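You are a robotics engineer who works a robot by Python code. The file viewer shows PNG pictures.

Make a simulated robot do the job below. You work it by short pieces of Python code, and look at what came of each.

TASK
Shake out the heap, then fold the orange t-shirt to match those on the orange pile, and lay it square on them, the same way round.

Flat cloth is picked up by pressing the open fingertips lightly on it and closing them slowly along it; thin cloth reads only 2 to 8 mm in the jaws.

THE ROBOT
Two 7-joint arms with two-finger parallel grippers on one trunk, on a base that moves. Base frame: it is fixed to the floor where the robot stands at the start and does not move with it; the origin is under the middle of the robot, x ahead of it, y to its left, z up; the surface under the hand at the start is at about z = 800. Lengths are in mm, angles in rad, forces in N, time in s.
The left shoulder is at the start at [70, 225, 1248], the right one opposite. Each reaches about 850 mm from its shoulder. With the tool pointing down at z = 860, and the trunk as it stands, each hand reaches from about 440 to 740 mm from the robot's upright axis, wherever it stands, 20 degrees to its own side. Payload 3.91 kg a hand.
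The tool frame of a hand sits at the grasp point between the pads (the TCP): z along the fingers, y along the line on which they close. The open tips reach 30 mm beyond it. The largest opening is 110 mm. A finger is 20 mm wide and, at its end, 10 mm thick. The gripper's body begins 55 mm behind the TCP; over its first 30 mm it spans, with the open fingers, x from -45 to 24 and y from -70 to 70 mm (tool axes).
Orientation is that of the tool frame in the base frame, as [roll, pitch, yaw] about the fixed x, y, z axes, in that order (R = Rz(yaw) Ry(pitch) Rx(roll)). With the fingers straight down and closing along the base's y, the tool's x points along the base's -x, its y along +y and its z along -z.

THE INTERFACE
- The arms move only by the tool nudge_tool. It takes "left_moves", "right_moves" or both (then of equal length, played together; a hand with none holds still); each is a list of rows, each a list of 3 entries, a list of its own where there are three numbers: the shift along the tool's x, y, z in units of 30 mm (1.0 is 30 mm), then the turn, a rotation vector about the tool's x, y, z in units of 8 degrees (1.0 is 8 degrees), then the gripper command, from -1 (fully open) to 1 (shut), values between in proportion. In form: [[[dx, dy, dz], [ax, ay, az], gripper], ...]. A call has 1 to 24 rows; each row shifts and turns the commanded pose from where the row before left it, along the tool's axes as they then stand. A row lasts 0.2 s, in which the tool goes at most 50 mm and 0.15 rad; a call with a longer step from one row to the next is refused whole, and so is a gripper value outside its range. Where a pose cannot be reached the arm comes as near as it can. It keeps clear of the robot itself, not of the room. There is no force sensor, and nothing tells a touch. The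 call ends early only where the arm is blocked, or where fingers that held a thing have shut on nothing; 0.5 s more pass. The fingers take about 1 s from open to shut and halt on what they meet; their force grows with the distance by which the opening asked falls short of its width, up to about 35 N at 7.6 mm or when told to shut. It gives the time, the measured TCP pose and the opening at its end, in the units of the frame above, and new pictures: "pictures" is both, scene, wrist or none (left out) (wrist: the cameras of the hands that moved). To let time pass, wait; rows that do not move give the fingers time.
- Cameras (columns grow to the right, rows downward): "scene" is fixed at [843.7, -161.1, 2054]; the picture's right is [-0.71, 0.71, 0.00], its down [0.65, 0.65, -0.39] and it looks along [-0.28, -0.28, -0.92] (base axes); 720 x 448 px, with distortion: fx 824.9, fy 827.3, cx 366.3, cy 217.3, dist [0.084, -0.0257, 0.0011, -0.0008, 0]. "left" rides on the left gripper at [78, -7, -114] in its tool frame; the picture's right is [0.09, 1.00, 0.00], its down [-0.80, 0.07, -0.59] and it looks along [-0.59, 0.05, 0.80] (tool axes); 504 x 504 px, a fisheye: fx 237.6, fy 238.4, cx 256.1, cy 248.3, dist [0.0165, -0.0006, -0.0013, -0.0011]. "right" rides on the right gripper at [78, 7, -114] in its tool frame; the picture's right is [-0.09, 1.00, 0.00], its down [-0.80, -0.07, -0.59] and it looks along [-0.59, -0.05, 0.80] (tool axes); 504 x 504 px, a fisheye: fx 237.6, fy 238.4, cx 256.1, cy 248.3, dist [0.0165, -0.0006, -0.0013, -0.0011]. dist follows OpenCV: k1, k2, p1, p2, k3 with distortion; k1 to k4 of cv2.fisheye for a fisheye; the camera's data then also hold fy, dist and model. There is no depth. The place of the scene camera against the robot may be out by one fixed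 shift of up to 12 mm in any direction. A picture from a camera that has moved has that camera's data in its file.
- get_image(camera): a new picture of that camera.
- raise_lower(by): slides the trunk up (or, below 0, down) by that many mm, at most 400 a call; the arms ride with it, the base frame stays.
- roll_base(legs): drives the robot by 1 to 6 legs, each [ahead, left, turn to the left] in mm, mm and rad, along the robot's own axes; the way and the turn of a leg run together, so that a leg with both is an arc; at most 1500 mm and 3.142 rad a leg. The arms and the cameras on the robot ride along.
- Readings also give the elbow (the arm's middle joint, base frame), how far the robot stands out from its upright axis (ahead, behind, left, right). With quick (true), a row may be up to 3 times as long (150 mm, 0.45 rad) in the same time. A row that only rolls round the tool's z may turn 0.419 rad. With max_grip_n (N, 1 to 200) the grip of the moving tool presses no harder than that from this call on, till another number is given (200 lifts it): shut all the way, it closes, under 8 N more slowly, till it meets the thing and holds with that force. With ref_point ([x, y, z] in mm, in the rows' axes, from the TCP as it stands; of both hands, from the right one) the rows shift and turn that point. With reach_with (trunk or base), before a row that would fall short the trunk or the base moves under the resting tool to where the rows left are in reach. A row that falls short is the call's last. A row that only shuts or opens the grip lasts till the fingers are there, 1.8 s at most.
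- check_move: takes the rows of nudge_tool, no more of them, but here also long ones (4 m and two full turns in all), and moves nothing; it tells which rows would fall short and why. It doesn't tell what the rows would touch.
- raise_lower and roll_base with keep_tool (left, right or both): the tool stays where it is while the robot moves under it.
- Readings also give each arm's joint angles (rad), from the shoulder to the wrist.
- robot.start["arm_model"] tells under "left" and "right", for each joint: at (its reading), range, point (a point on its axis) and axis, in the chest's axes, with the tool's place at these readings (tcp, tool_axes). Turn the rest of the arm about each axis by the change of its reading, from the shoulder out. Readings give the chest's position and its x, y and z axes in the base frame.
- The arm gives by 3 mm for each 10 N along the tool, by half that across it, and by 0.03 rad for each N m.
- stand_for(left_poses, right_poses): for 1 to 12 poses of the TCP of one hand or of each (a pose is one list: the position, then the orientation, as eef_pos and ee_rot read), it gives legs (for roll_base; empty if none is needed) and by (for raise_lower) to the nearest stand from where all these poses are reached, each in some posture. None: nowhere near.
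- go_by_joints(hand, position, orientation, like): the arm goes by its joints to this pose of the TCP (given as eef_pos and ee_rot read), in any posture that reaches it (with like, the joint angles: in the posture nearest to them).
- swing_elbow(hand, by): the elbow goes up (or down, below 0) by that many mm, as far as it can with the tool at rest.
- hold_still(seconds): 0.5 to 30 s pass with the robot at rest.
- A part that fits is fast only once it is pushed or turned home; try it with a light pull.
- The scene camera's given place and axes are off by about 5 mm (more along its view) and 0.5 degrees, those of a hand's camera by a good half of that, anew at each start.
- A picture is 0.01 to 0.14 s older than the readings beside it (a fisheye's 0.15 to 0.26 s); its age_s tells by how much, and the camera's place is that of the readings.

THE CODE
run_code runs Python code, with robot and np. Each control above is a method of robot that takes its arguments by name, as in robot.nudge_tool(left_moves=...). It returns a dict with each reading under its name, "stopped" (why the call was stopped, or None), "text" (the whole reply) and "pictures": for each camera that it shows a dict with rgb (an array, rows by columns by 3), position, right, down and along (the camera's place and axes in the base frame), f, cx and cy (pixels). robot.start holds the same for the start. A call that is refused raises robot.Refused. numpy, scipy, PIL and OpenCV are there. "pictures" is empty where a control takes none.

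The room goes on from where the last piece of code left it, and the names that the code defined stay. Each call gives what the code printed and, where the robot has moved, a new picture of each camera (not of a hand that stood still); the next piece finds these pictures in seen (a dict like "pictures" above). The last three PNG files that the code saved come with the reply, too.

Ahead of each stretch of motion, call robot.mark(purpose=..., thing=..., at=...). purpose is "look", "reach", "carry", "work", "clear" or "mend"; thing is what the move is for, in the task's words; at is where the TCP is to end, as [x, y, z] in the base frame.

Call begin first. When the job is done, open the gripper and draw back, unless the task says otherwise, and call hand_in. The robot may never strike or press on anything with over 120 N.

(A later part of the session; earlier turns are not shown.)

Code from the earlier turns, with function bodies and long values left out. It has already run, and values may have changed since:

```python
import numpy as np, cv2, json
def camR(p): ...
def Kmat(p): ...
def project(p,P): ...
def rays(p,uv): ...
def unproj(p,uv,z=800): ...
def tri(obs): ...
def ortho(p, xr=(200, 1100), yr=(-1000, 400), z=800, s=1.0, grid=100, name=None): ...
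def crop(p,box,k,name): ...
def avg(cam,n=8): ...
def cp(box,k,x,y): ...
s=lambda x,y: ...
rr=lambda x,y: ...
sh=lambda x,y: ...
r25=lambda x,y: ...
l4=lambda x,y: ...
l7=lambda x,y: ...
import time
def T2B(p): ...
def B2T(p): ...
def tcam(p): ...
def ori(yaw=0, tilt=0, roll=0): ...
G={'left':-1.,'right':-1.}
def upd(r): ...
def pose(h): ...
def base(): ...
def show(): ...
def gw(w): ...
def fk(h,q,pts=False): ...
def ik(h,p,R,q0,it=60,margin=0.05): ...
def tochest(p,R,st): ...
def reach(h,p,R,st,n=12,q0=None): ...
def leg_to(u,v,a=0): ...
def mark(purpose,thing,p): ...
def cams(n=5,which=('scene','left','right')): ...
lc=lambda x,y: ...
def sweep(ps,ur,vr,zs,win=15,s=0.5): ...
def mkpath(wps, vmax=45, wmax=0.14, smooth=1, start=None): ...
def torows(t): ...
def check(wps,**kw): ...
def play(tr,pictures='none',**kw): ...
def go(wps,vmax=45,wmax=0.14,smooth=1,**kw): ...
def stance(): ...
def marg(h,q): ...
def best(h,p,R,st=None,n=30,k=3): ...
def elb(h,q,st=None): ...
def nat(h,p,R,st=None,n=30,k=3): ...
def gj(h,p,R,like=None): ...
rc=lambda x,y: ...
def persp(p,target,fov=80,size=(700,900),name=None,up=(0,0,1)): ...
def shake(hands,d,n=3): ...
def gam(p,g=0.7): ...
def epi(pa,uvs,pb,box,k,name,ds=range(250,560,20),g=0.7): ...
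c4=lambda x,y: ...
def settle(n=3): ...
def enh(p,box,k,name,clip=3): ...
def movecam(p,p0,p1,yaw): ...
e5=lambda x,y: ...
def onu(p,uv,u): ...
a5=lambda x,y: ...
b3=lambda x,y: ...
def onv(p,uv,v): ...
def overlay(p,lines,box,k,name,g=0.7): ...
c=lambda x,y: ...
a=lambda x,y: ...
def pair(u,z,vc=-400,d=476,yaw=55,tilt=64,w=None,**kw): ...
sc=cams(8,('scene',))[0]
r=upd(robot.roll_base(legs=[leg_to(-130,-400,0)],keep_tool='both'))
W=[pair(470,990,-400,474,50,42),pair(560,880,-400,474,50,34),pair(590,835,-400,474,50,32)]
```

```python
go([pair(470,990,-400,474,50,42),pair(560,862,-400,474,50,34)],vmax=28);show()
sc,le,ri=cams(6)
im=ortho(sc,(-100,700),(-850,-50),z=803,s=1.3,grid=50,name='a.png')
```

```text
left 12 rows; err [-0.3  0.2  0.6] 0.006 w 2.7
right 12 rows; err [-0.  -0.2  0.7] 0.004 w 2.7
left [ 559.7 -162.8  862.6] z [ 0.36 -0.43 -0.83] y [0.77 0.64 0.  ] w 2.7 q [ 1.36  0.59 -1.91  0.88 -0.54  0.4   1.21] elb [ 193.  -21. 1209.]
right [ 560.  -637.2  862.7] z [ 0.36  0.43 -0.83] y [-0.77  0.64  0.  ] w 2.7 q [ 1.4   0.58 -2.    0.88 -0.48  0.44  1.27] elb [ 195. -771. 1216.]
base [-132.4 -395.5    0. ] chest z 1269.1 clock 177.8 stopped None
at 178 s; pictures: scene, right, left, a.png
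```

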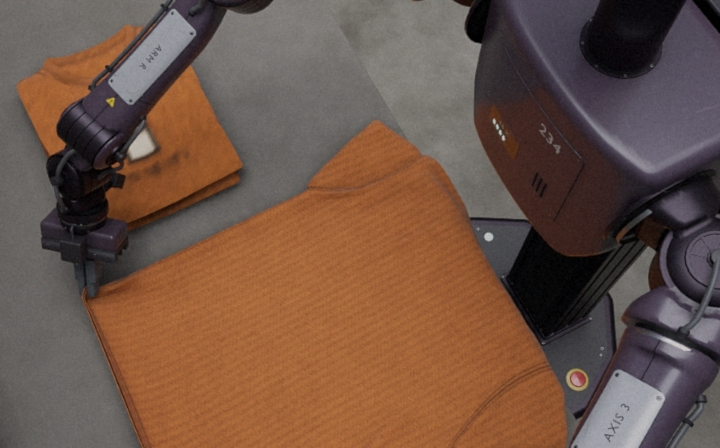

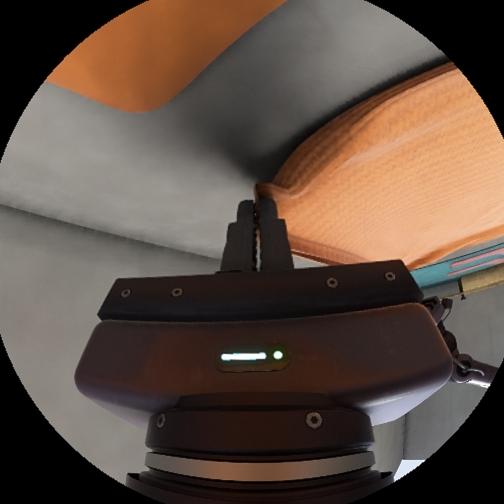

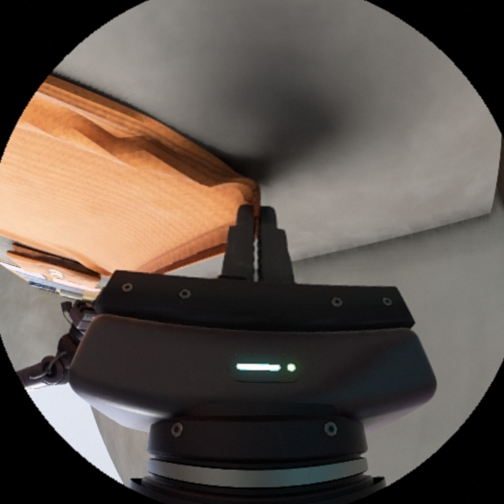

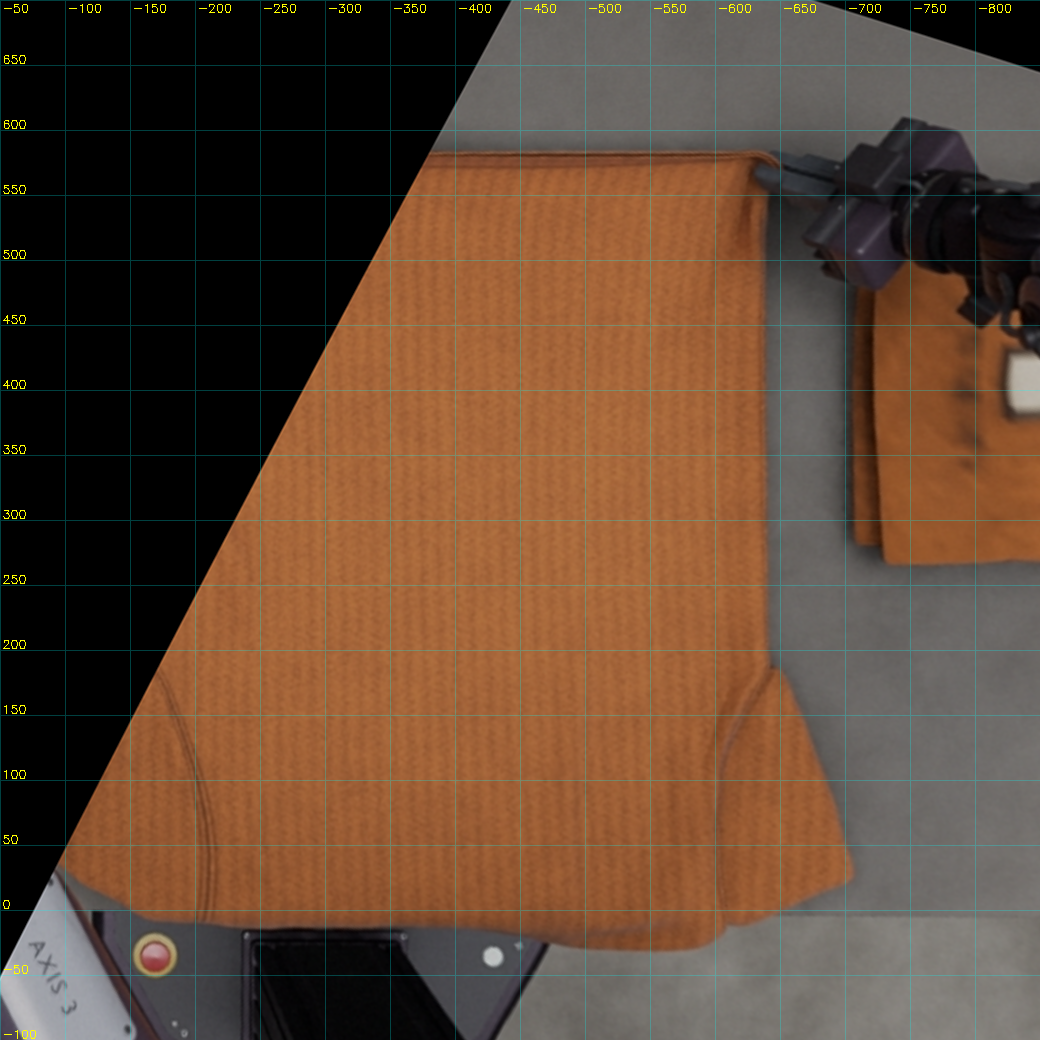

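```python
def armpts(h,q):
    tcp,R,P,A=fk(h,q)
    pts=[(P[2]+(P[3]-P[2])*f,48) for f in(0.5,0.75,1)]+[(P[3]+(P[4]-P[3])*f,45) for f in(.25,.5,.75,1)]+[(P[5],45),(P[6],40)]
    pts+=[(tcp+R@[x,y,z],r) for x,y,z,r in[(-10,45,-80,35),(-10,-45,-80,35),(78,0,-120,28),(0,0,0,25)]]
    return np.array([p for p,r in pts]),np.array([r for p,r in pts])
def chestclr(h,q):
    P,r=armpts(h,q);lo=np.array([-110,-160,-240]);hi=np.array([137,160,70])
    return (np.linalg.norm(np.maximum(0,np.maximum(lo-P,P-hi)),axis=1)-r).min()
rs=np.random.RandomState(1)
def sols(h,p,R,st,n=8):
    pc,Rc=tochest(p,R,st);out=[]
    for i in range(n):
        q0=np.array([1.4,0.7,-1.8,1.4,-0.7,0.2,0.])+rs.randn(7)*[.5,.3,.5,.3,.4,.4,1.5]
        q,e,ea=ik(h,pc,Rc,q0,it=40)
        if e<2 and ea<0.02 and q[1]<1.75 and q[2]<0.3: out.append(q)
    return out
def evalpair(L,Rr,st,n=8):
    a=sols('left',*L,st,n);b=sols('right',*Rr,st,n)
    if not a or not b:return (-99,len(a),len(b))
    bestv=None
    for qa in a:
        Pa,ra=armpts('left',qa)
        for qb in b:
            Pb,rb=armpts('right',qb)
            d=(np.linalg.norm(Pa[:,None]-Pb[None],axis=2)-ra[:,None]-rb[None]).min()
            v=(min(chestclr('left',qa),chestclr('right',qb)),d,marg('left',qa).min(),marg('right',qb).min())
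            s=min(v[0],v[1],v[2]*150,v[3]*150)
            if bestv is None or s>bestv[0]:bestv=(s,*v)
    return tuple(round(float(x),2) for x in bestv)
t=time.time()
Rf=[(([110,-672,832],ori(-165,10)),([580,-637,838],ori(45,35))),(([110,-540,940],ori(-170,10)),([580,-540,900],ori(40,38))),(([110,-400,845],ori(-180,10)),([580,-440,842],ori(35,40)))]
for st in [(-130,-660,25,1230),(-170,-660,25,1200),(-170,-600,25,1200),(-200,-600,20,1180),(-200,-540,10,1180),(-170,-620,35,1200),(-220,-560,25,1180)]:
    print(st,[evalpair(a,b,st) for a,b in Rf])
print(time.time()-t)
```

```text
(-130, -660, 25, 1230) [(26.38, 58.2, 179.7, 0.18, 0.83), (43.38, 84.99, 225.84, 0.29, 0.67), (38.55, 95.33, 223.03, 0.26, 0.68)]
(-170, -660, 25, 1200) [(22.62, 67.61, 154.63, 0.15, 0.81), (52.94, 63.46, 213.43, 0.35, 0.51), (37.23, 99.78, 223.21, 0.25, 0.6)]
(-170, -600, 25, 1200) [(-99, 0, 7), (43.11, 77.94, 203.32, 0.29, 0.63), (56.3, 109.71, 223.07, 0.38, 0.75)]
(-200, -600, 20, 1180) [(7.57, 59.91, 94.87, 0.05, 0.6), (23.49, 89.55, 189.51, 0.16, 0.69), (56.97, 95.03, 212.42, 0.38, 0.48)]
(-200, -540, 10, 1180) [(8.35, 58.98, 46.4, 0.06, 0.53), (65.67, 76.78, 150.08, 0.44, 0.66), (46.68, 65.24, 171.0, 0.35, 0.31)]
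(-170, -620, 35, 1200) [(-99, 0, 7), (36.67, 67.2, 215.42, 0.24, 0.65), (58.67, 95.36, 223.15, 0.39, 0.87)]
(-220, -560, 25, 1180) [(-99, 0, 6), (32.92, 62.19, 103.46, 0.22, 0.45), (58.48, 87.72, 209.51, 0.39, 0.7)]
1.7749242782592773
at 178 s; pictures: none, as the robot has not moved
```

```python
Lf=[(([110,-135,832],ori(-195,0)),([545,-185,828],ori(0,30))),(([110,-275,940],ori(-185,5)),([545,-275,900],ori(0,30))),(([110,-415,845],ori(-180,10)),([545,-372,840],ori(0,30)))]
for st in [(-130,-370,25,1270),(-130,-370,25,1220),(-150,-350,25,1200),(-150,-370,30,1220),(-170,-350,30,1200),(-150,-330,35,1220)]:
    print(st,[evalpair(a,b,st,12) for a,b in Lf])
for st in [(-130,-660,25,1270),(-150,-680,25,1220),(-150,-700,25,1220),(-150,-680,15,1220),(-150,-700,20,1270)]:
    print(st,[evalpair(a,b,st,12) for a,b in Rf])
```

```text
(-130, -370, 25, 1270) [(63.5, 79.78, 185.59, 0.42, 0.48), (57.55, 57.55, 152.22, 0.4, 0.6), (9.57, 42.64, 131.95, 0.06, 0.44)]
(-130, -370, 25, 1220) [(52.92, 91.94, 185.2, 0.35, 0.41), (49.72, 57.07, 114.8, 0.33, 0.51), (7.81, 36.92, 122.13, 0.05, 0.29)]
(-150, -350, 25, 1200) [(54.14, 81.26, 185.49, 0.36, 0.6), (54.03, 58.68, 102.25, 0.36, 0.5), (-99, 0, 7)]
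(-150, -370, 30, 1220) [(55.13, 105.02, 185.25, 0.37, 0.42), (53.1, 68.56, 113.58, 0.35, 0.53), (-99, 0, 9)]
(-170, -350, 30, 1200) [(59.79, 105.67, 185.28, 0.4, 0.5), (43.78, 61.23, 166.36, 0.29, 0.32), (-99, 0, 9)]
(-150, -330, 35, 1220) [(62.95, 101.83, 185.36, 0.42, 0.49), (28.35, 37.77, 176.72, 0.19, 0.3), (-99, 0, 6)]
(-130, -660, 25, 1270) [(16.23, 56.91, 187.21, 0.11, 0.75), (59.39, 80.83, 225.88, 0.4, 0.8), (54.02, 77.85, 223.2, 0.36, 0.6)]
(-150, -680, 25, 1220) [(28.61, 71.1, 178.94, 0.19, 0.68), (57.31, 84.53, 218.1, 0.38, 0.51), (38.7, 90.45, 223.01, 0.26, 0.57)]
(-150, -700, 25, 1220) [(38.4, 76.41, 187.89, 0.26, 0.71), (57.14, 101.34, 225.81, 0.38, 0.71), (42.2, 78.51, 223.15, 0.28, 0.46)]
(-150, -680, 15, 1220) [(51.52, 84.23, 159.91, 0.34, 0.68), (39.91, 105.57, 214.11, 0.27, 0.64), (-99, 8, 0)]
(-150, -700, 20, 1270) [(46.08, 79.42, 181.16, 0.31, 0.84), (57.12, 88.04, 219.44, 0.38, 0.64), (-99, 12, 0)]
at 178 s; pictures: none, as the robot has not moved
```

```python
W=[pair(582,839,-401,472,50,32,v=20),dict(left=(None,None,36))]
W2=[dict(left=([570,-150,900],ori(-55,30),45)),dict(left=([420,-270,1010],ori(-110,15),55)),dict(left=([215,-380,1000],ori(-185,0),55))]
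r=check(W+W2)
if 'fall short' not in r['text']:
    go(W,smooth=0)
    mark('reach','right sleeve of the t-shirt',[215,-380,1000])
    go(W2);show()
    sc,le,ri=cams(6)
    ortho(sc,(-100,700),(-850,-50),z=803,s=1.3,grid=50,name='a.png')
    ortho(le,(-150,700),(-850,50),z=803,s=1.1,grid=50,name='b.png')
```

```text
13 rows: every row is in reach
left 3 rows; err [-0.4  0.3  0.6] 0.006 w 35.7
right 3 rows; err [ 2.2 -0.3 -0.6] 0.004 w 2.7
left 20 rows; err [-1.  -2.8  0.3] 0.003 w 54.7
left [ 214.  -382.8 1000.3] z [ 0.  0. -1.] y [-0.09 -1.   -0.  ] w 54.7 q [ 2.17  0.15 -2.13  2.12 -0.89  0.28  0.24] elb [ 192. -142. 1430.]
right [ 583.6 -638.2  838. ] z [ 0.34  0.41 -0.85] y [-0.77  0.64 -0.  ] w 2.7 q [ 1.31  0.38 -2.05  0.53 -0.47  0.59  1.26] elb [ 214. -716. 1188.]
base [-132.4 -395.5    0. ] chest z 1269.5 clock 185.0 stopped None
at 185 s; pictures: scene, right, left, a.png, b.png
```

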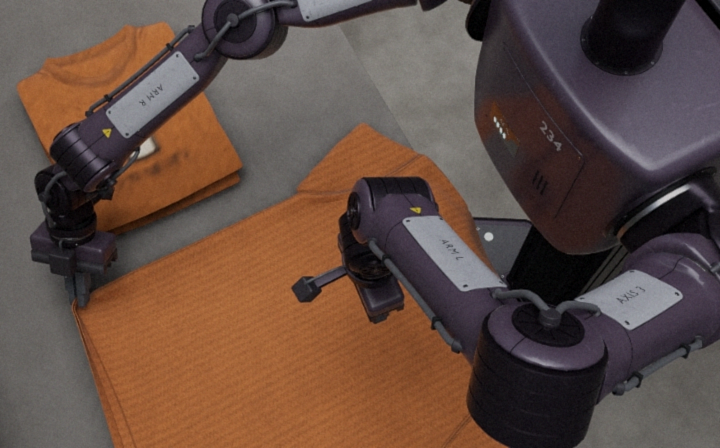

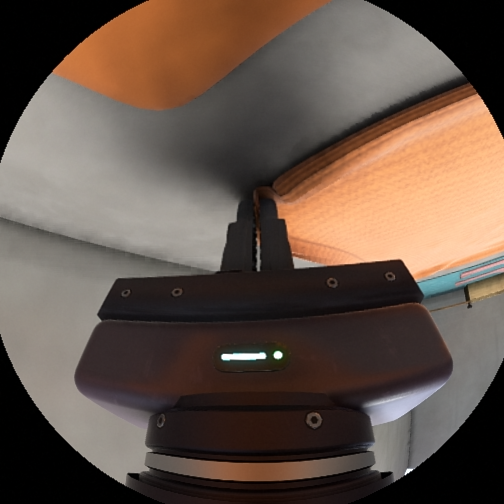

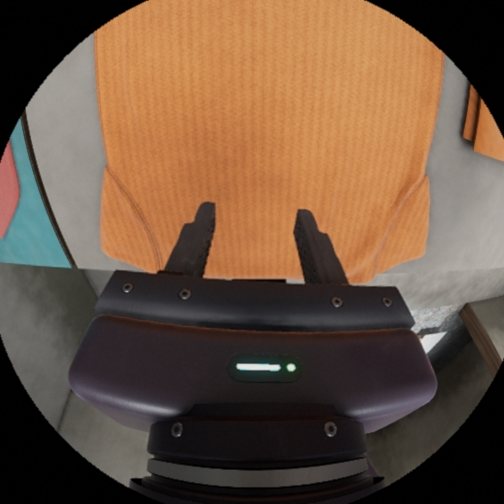

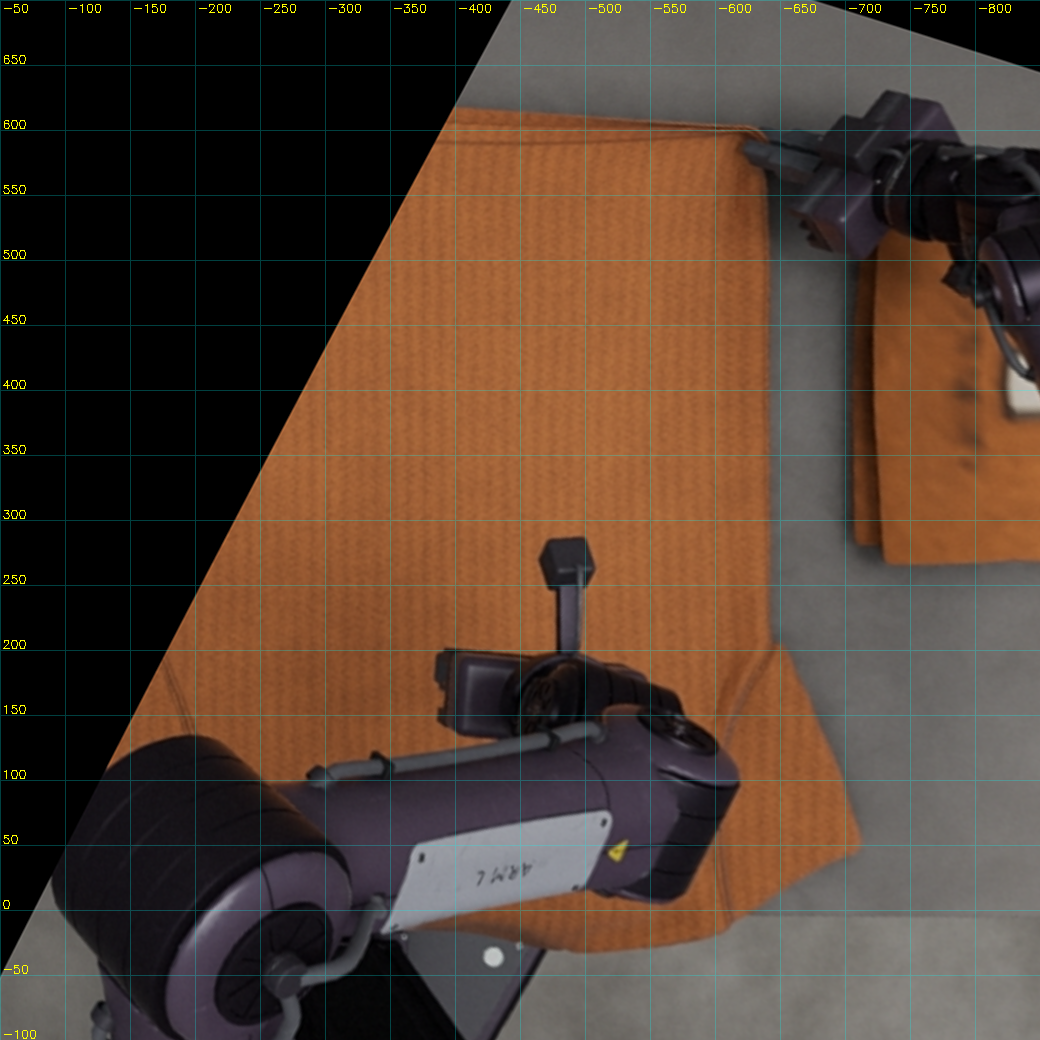

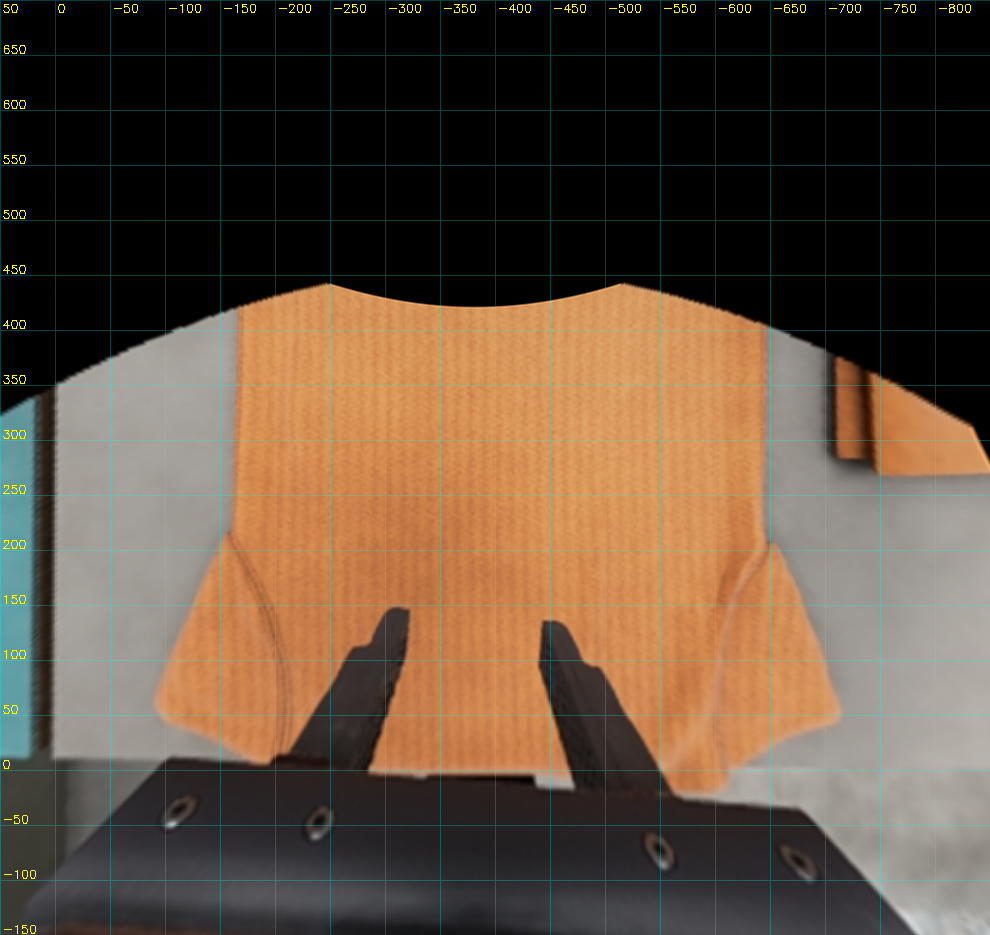

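```python
le_flat=le;sc_flat=sc
mark('reach','right sleeve of the t-shirt',[85,-690,900])
r=upd(robot.roll_base(legs=[leg_to(-135,-690,25)],keep_tool='right'));show()
sc,le,ri=cams(6)
ortho(le,(-150,450),(-850,-250),z=803,s=1.7,grid=50,name='b.png')
ortho(sc,(-100,700),(-850,-50),z=803,s=1.3,grid=50,name='a.png');
```

```text
left [ 174.1 -535.2  999.8] z [ 0.  0. -1.] y [ 0.34 -0.94 -0.  ] w 54.7 q [ 2.17  0.15 -2.13  2.12 -0.89  0.28  0.24] elb [  55. -326. 1430.]
right [ 583.2 -641.4  838.2] z [ 0.34  0.41 -0.85] y [-0.77  0.64  0.  ] w 2.7 q [ 1.33  0.69 -1.89  1.11 -0.5   0.02  1.61] elb [ 312. -927. 1204.]
base [-129.4 -691.3   24.9] chest z 1269.4 clock 191.6 stopped None
at 192 s; pictures: scene, left, b.png, a.png
```

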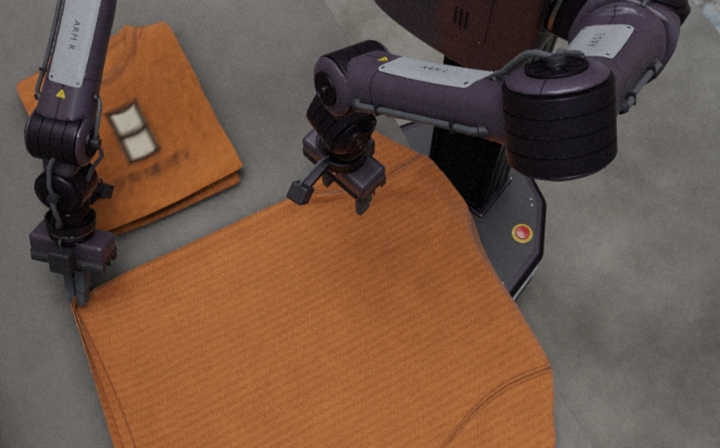

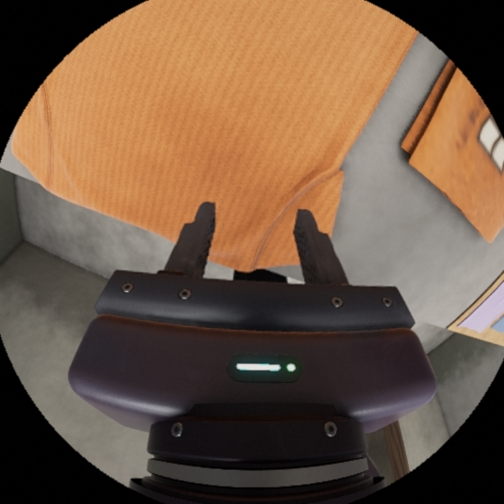

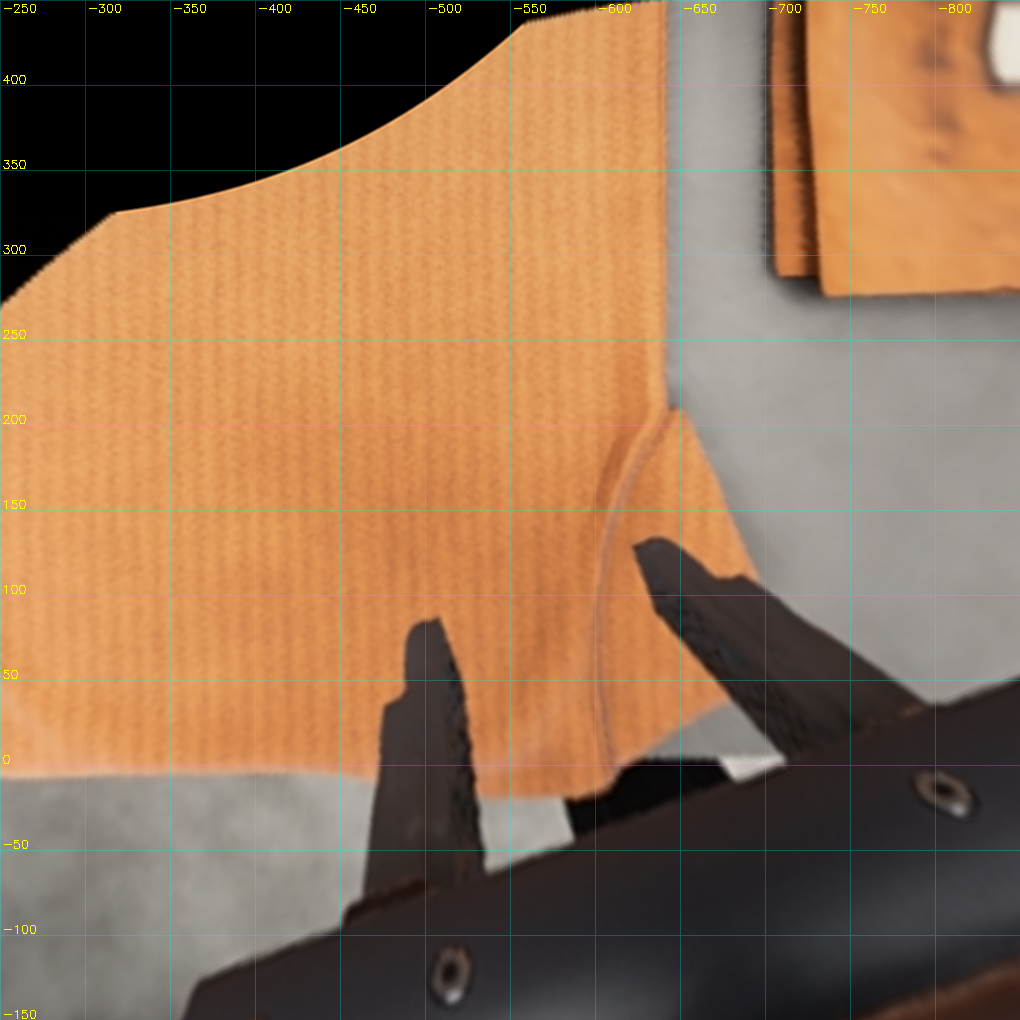

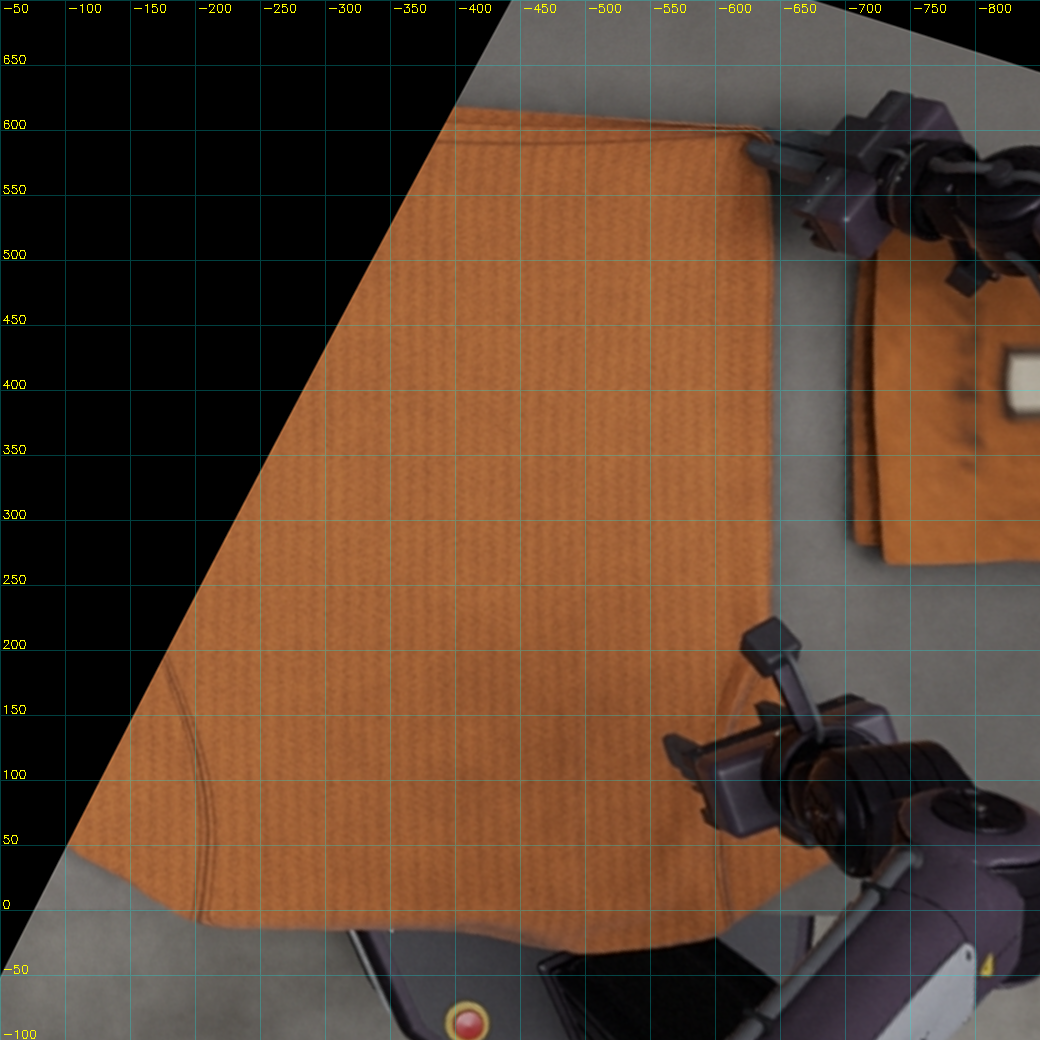

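```python
def tcp(tip,R): return np.asarray(tip,float)-30*R[:,2]
for u,t in [(85,15),(85,22),(100,15)]:
    v=-712+(u-50)*0.4;Rl=ori(-160,t);tip=[u-3,v+7.5,801]
    print(u,t,evalpair((tcp(tip,Rl),Rl),pose('right'),stance(),16))
    check([dict(left=(tcp(tip,Rl)+[8,5,60],Rl)),dict(left=(tcp(tip,Rl),Rl)),
      dict(left=(tcp([85,-640,895],ori(-165,t)),ori(-165,t)),right=([590,-600,880],ori(46,33,15))),
      dict(left=(tcp([85,-535,925],ori(-172,t)),ori(-172,t)),right=([592,-530,905],ori(42,35,35))),
      dict(left=(tcp([85,-440,880],ori(-185,t)),ori(-185,t)),right=([592,-460,880],ori(40,36,50))),
      dict(left=(tcp([85,-400,815],ori(-195,t)),ori(-195,t)),right=([592,-425,845],ori(40,36,55)))])
```

```text
85 15 (37.51, 64.25, 196.86, 0.25, 0.59)
9 rows: every row is in reach
85 22 (34.61, 67.72, 175.3, 0.23, 0.63)
9 rows: every row is in reach
100 15 (38.78, 70.01, 192.22, 0.26, 0.82)
9 rows: every row is in reach
at 192 s; pictures: scene
```

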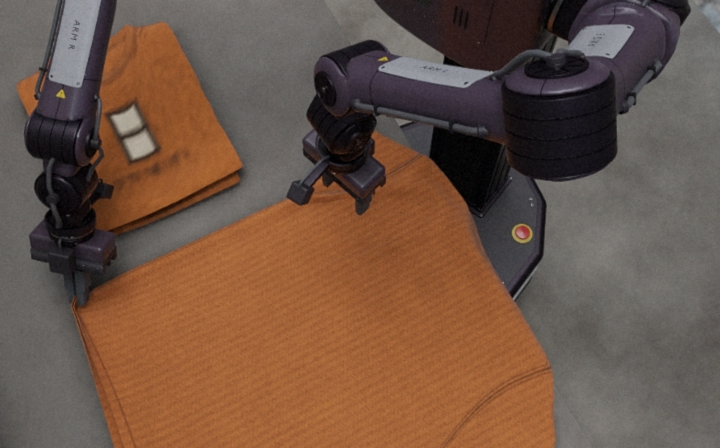

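```python
Rl=ori(-160,15);tip=np.array([82,-690.5,801.5])
mark('reach','right sleeve of the t-shirt',tcp(tip,Rl))
go([dict(left=(tcp(tip,Rl)+[10,10,55],Rl,46)),dict(left=(tcp(tip,Rl)+[0,0,14],Rl,46),v=25),dict(left=(tcp(tip,Rl),Rl,46),v=8)])
le=cams(3,('left',))[0];crop(le,(150,120,370,290),4,'a.png')
show()
go([dict(left=(None,None,0),n=3)],smooth=0)
le=cams(3,('left',))[0];crop(le,(150,120,370,290),4,'b.png')
```

```text
left 9 rows; err [-0.4  0.1  3.9] 0.014 w 45.2
left [  88.9 -687.8  834.4] z [-0.25 -0.08 -0.97] y [ 0.34 -0.94 -0.01] w 45.2 q [ 1.46 -0.24 -2.11  1.72 -1.02  0.08  0.28] elb [ 132. -418. 1229.]
right [ 582.7 -641.2  838.4] z [ 0.34  0.41 -0.85] y [-0.76  0.64  0.  ] w 2.7 q [ 1.32  0.68 -1.89  1.1  -0.5   0.02  1.61] elb [ 312. -926. 1204.]
base [-129.4 -691.2   24.9] chest z 1270.2 clock 194.0 stopped None
left 3 rows; err [-0.2  0.4  0.2] 0.014 w 7.2
at 200 s; pictures: scene, left, a.png, b.png
```

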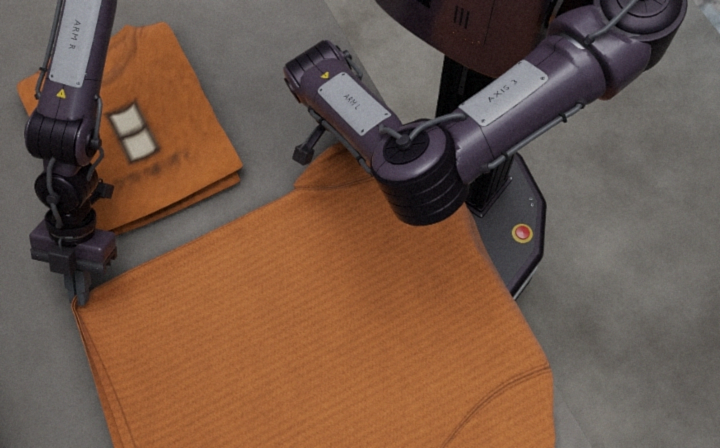

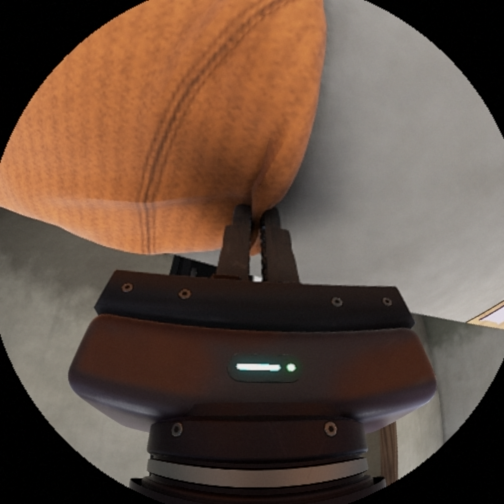

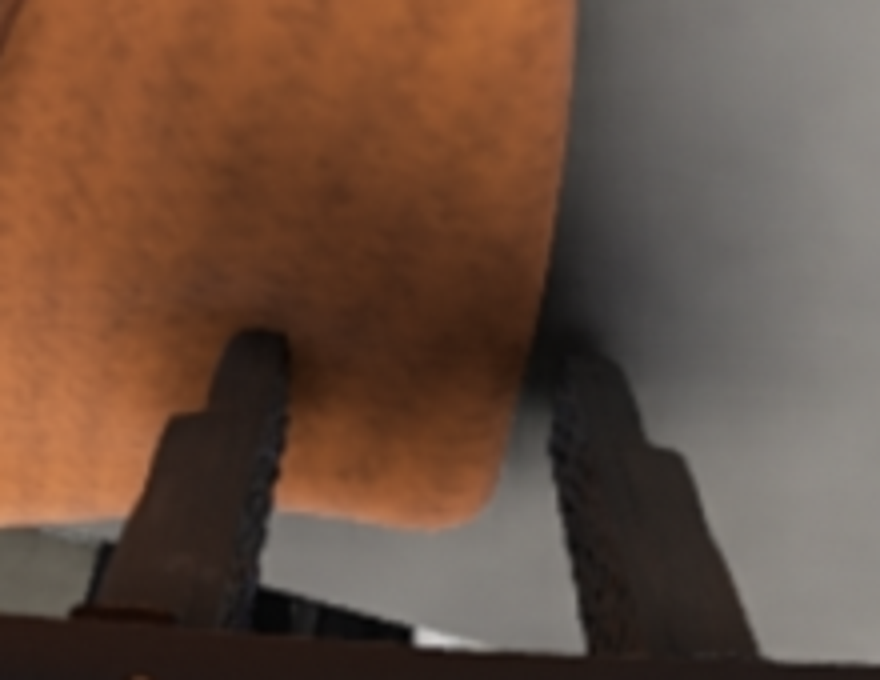

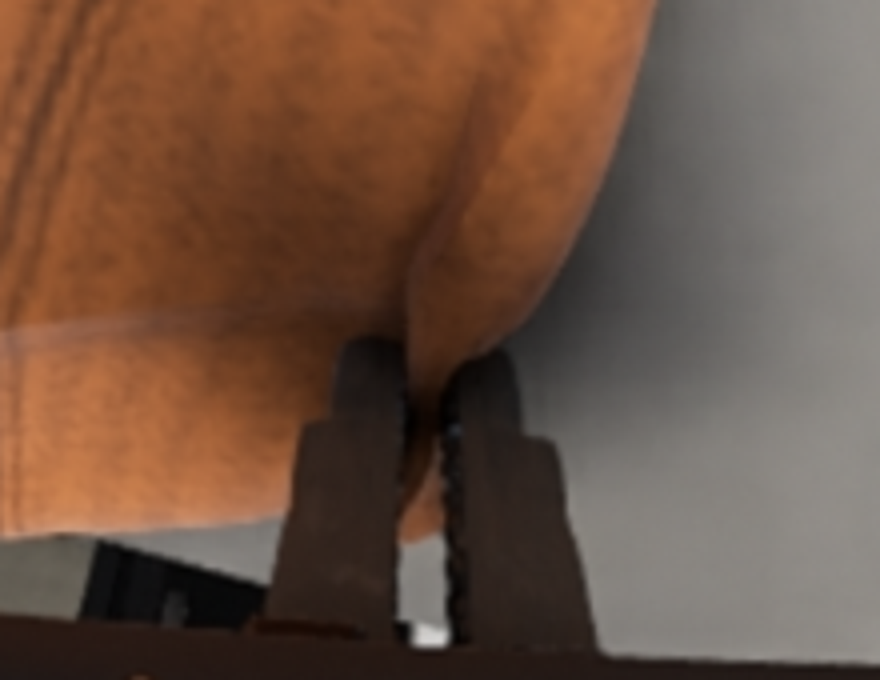

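```python
def LT(tip,yaw,t=15,w=None): R=ori(yaw,t);return (tcp(tip,R),R,w)
W=[dict(left=LT([83,-668,850],-163),right=([585,-622,864],ori(48,33,8))),
   dict(left=LT([85,-605,908],-168),right=([587,-580,892],ori(45,34,20))),
   dict(left=LT([86,-525,925],-176),right=([589,-528,900],ori(42,35,33))),
   dict(left=LT([87,-455,895],-186),right=([590,-480,884],ori(40,36,46))),
   dict(left=LT([87,-412,845],-195),right=([590,-450,858],ori(40,36,55)))]
mark('work','fold the right side of the t-shirt',W[-1]['left'][0])
tr=mkpath(W,vmax=26,start={'left':(tcp(tip,Rl),Rl,G['left']),'right':(*pose('right'),G['right'])})
play(tr);show()
sc,le,ri=cams(6)
ortho(sc,(-100,700),(-850,-50),z=808,s=1.3,grid=50,name='a.png')
ortho(le,(-150,450),(-750,-150),z=808,s=1.7,grid=50,name='b.png');
```

```text
left 17 rows; err [ 1.4  2.9 -1.1] 0.004 w 3.4
right 17 rows; err [ 0.6  3.5 -0.6] 0.004 w 2.7
left [  95.9 -411.1  872.9] z [-0.25  0.07 -0.97] y [-0.26 -0.97 -0.  ] w 3.4 q [ 1.74  0.45 -2.28  2.01 -1.11  0.07 -0.78] elb [  40. -238. 1304.]
right [ 590.6 -446.5  857.4] z [ 0.45  0.37 -0.81] y [0.14 0.87 0.48] w 2.7 q [ 1.2   0.06 -1.49  0.44 -0.61 -0.21  2.46] elb [ 279. -747. 1163.]
base [-129.4 -691.2   24.9] chest z 1270.0 clock 205.0 stopped None
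at 205 s; pictures: scene, right, left, a.png, b.png
```

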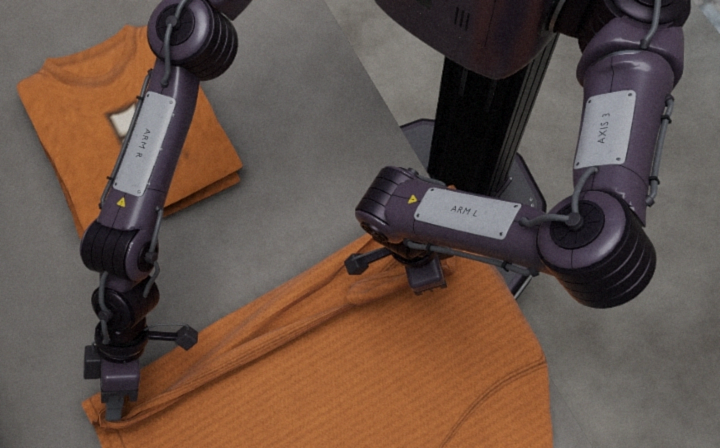

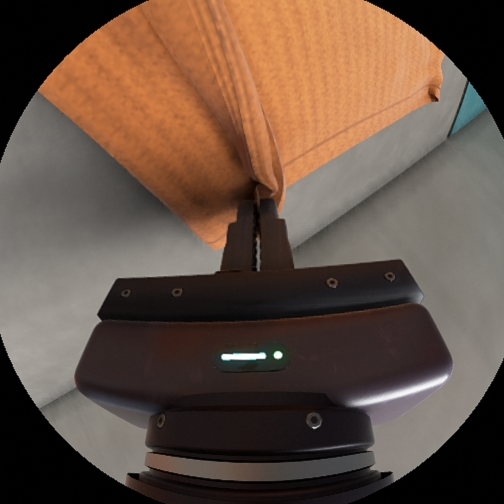

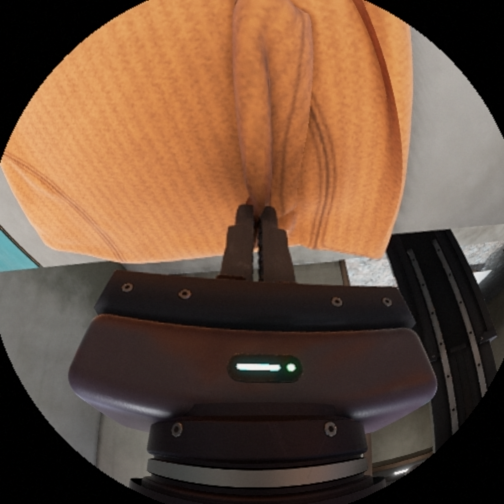

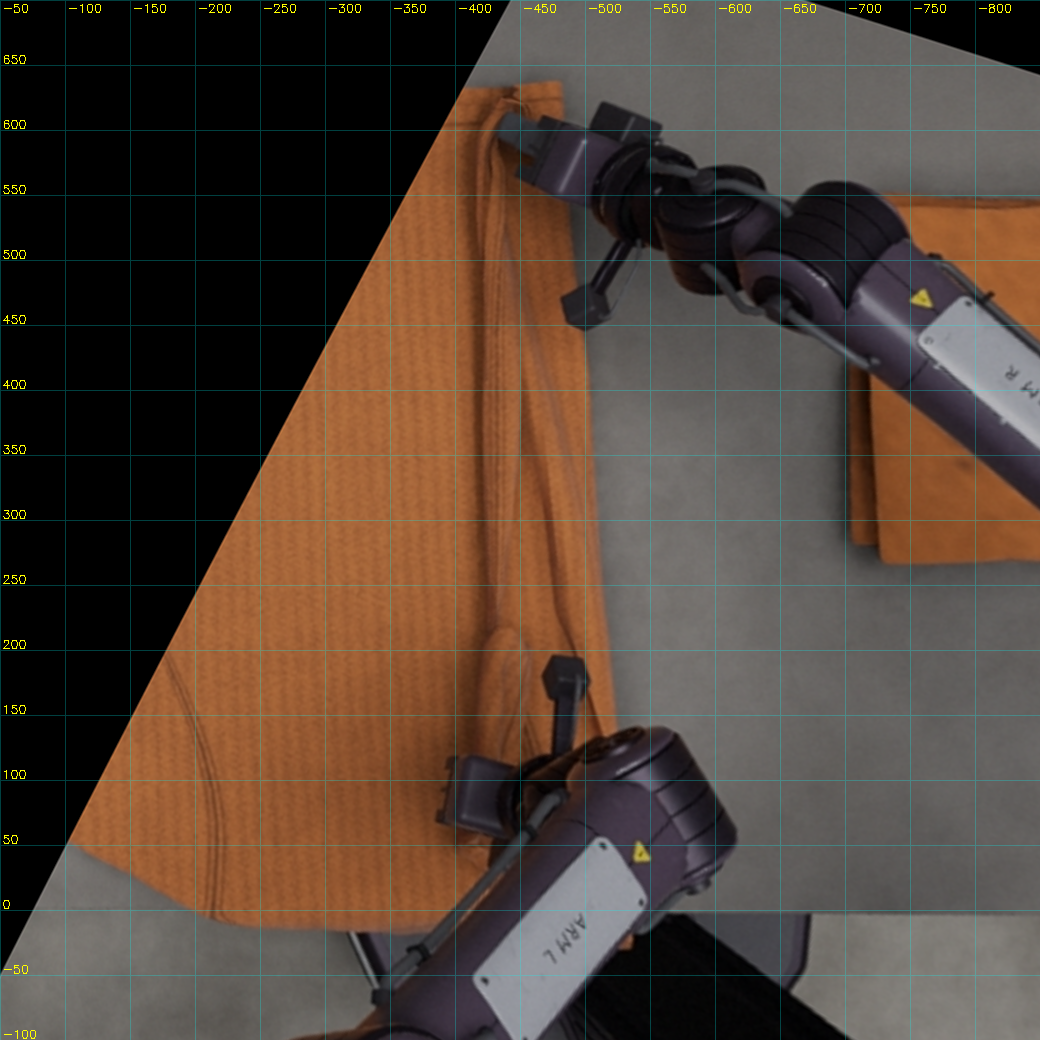

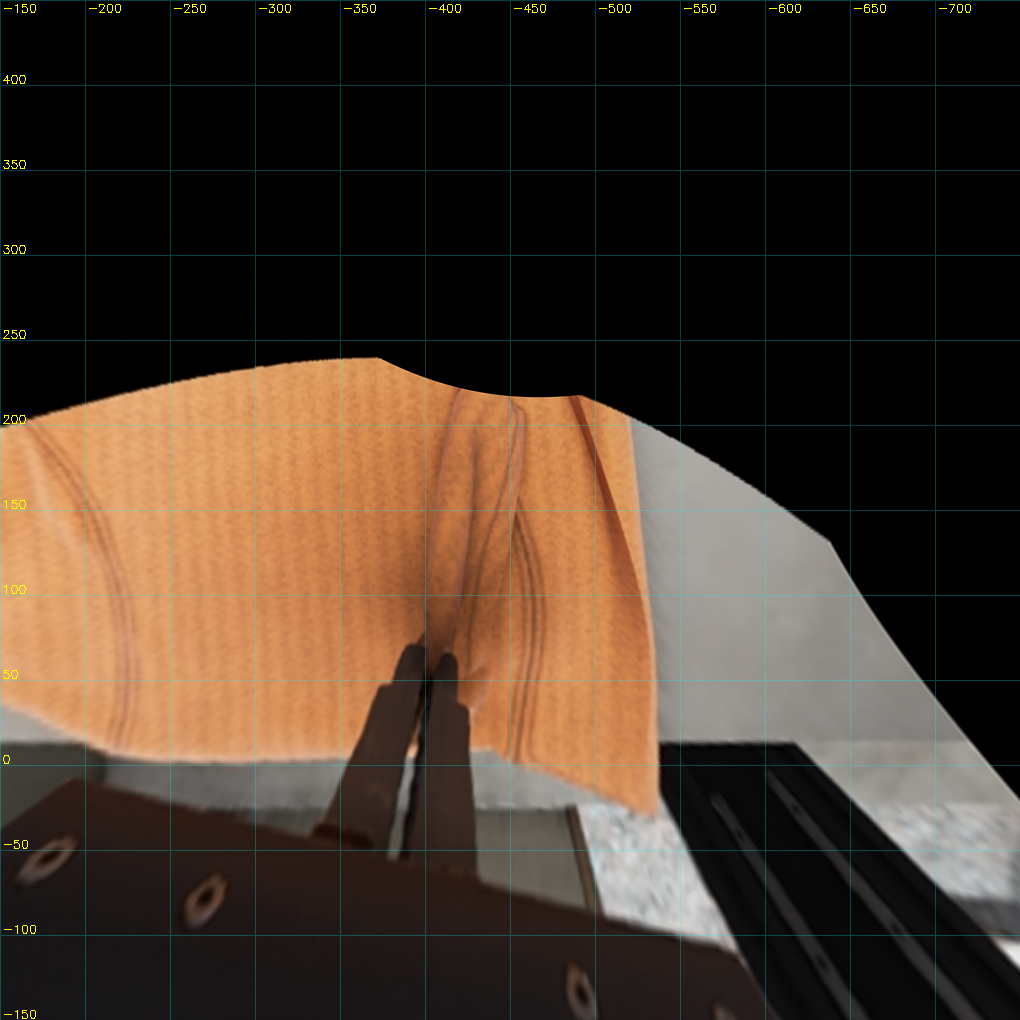

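```python
ortho(ri,(250,750),(-650,50),z=805,s=1.7,grid=50,name='a.png')
im=ortho(sc,(-60,680),(-620,-220),z=808,s=1.8,grid=0)
enh(dict(rgb=im),(0,0,im.shape[1],im.shape[0]),1,'b.png',3)
enh(ri,(100,0,460,270),3.3,'c.png',2)
```

```text
at 205 s; pictures: a.png, b.png, c.png
```

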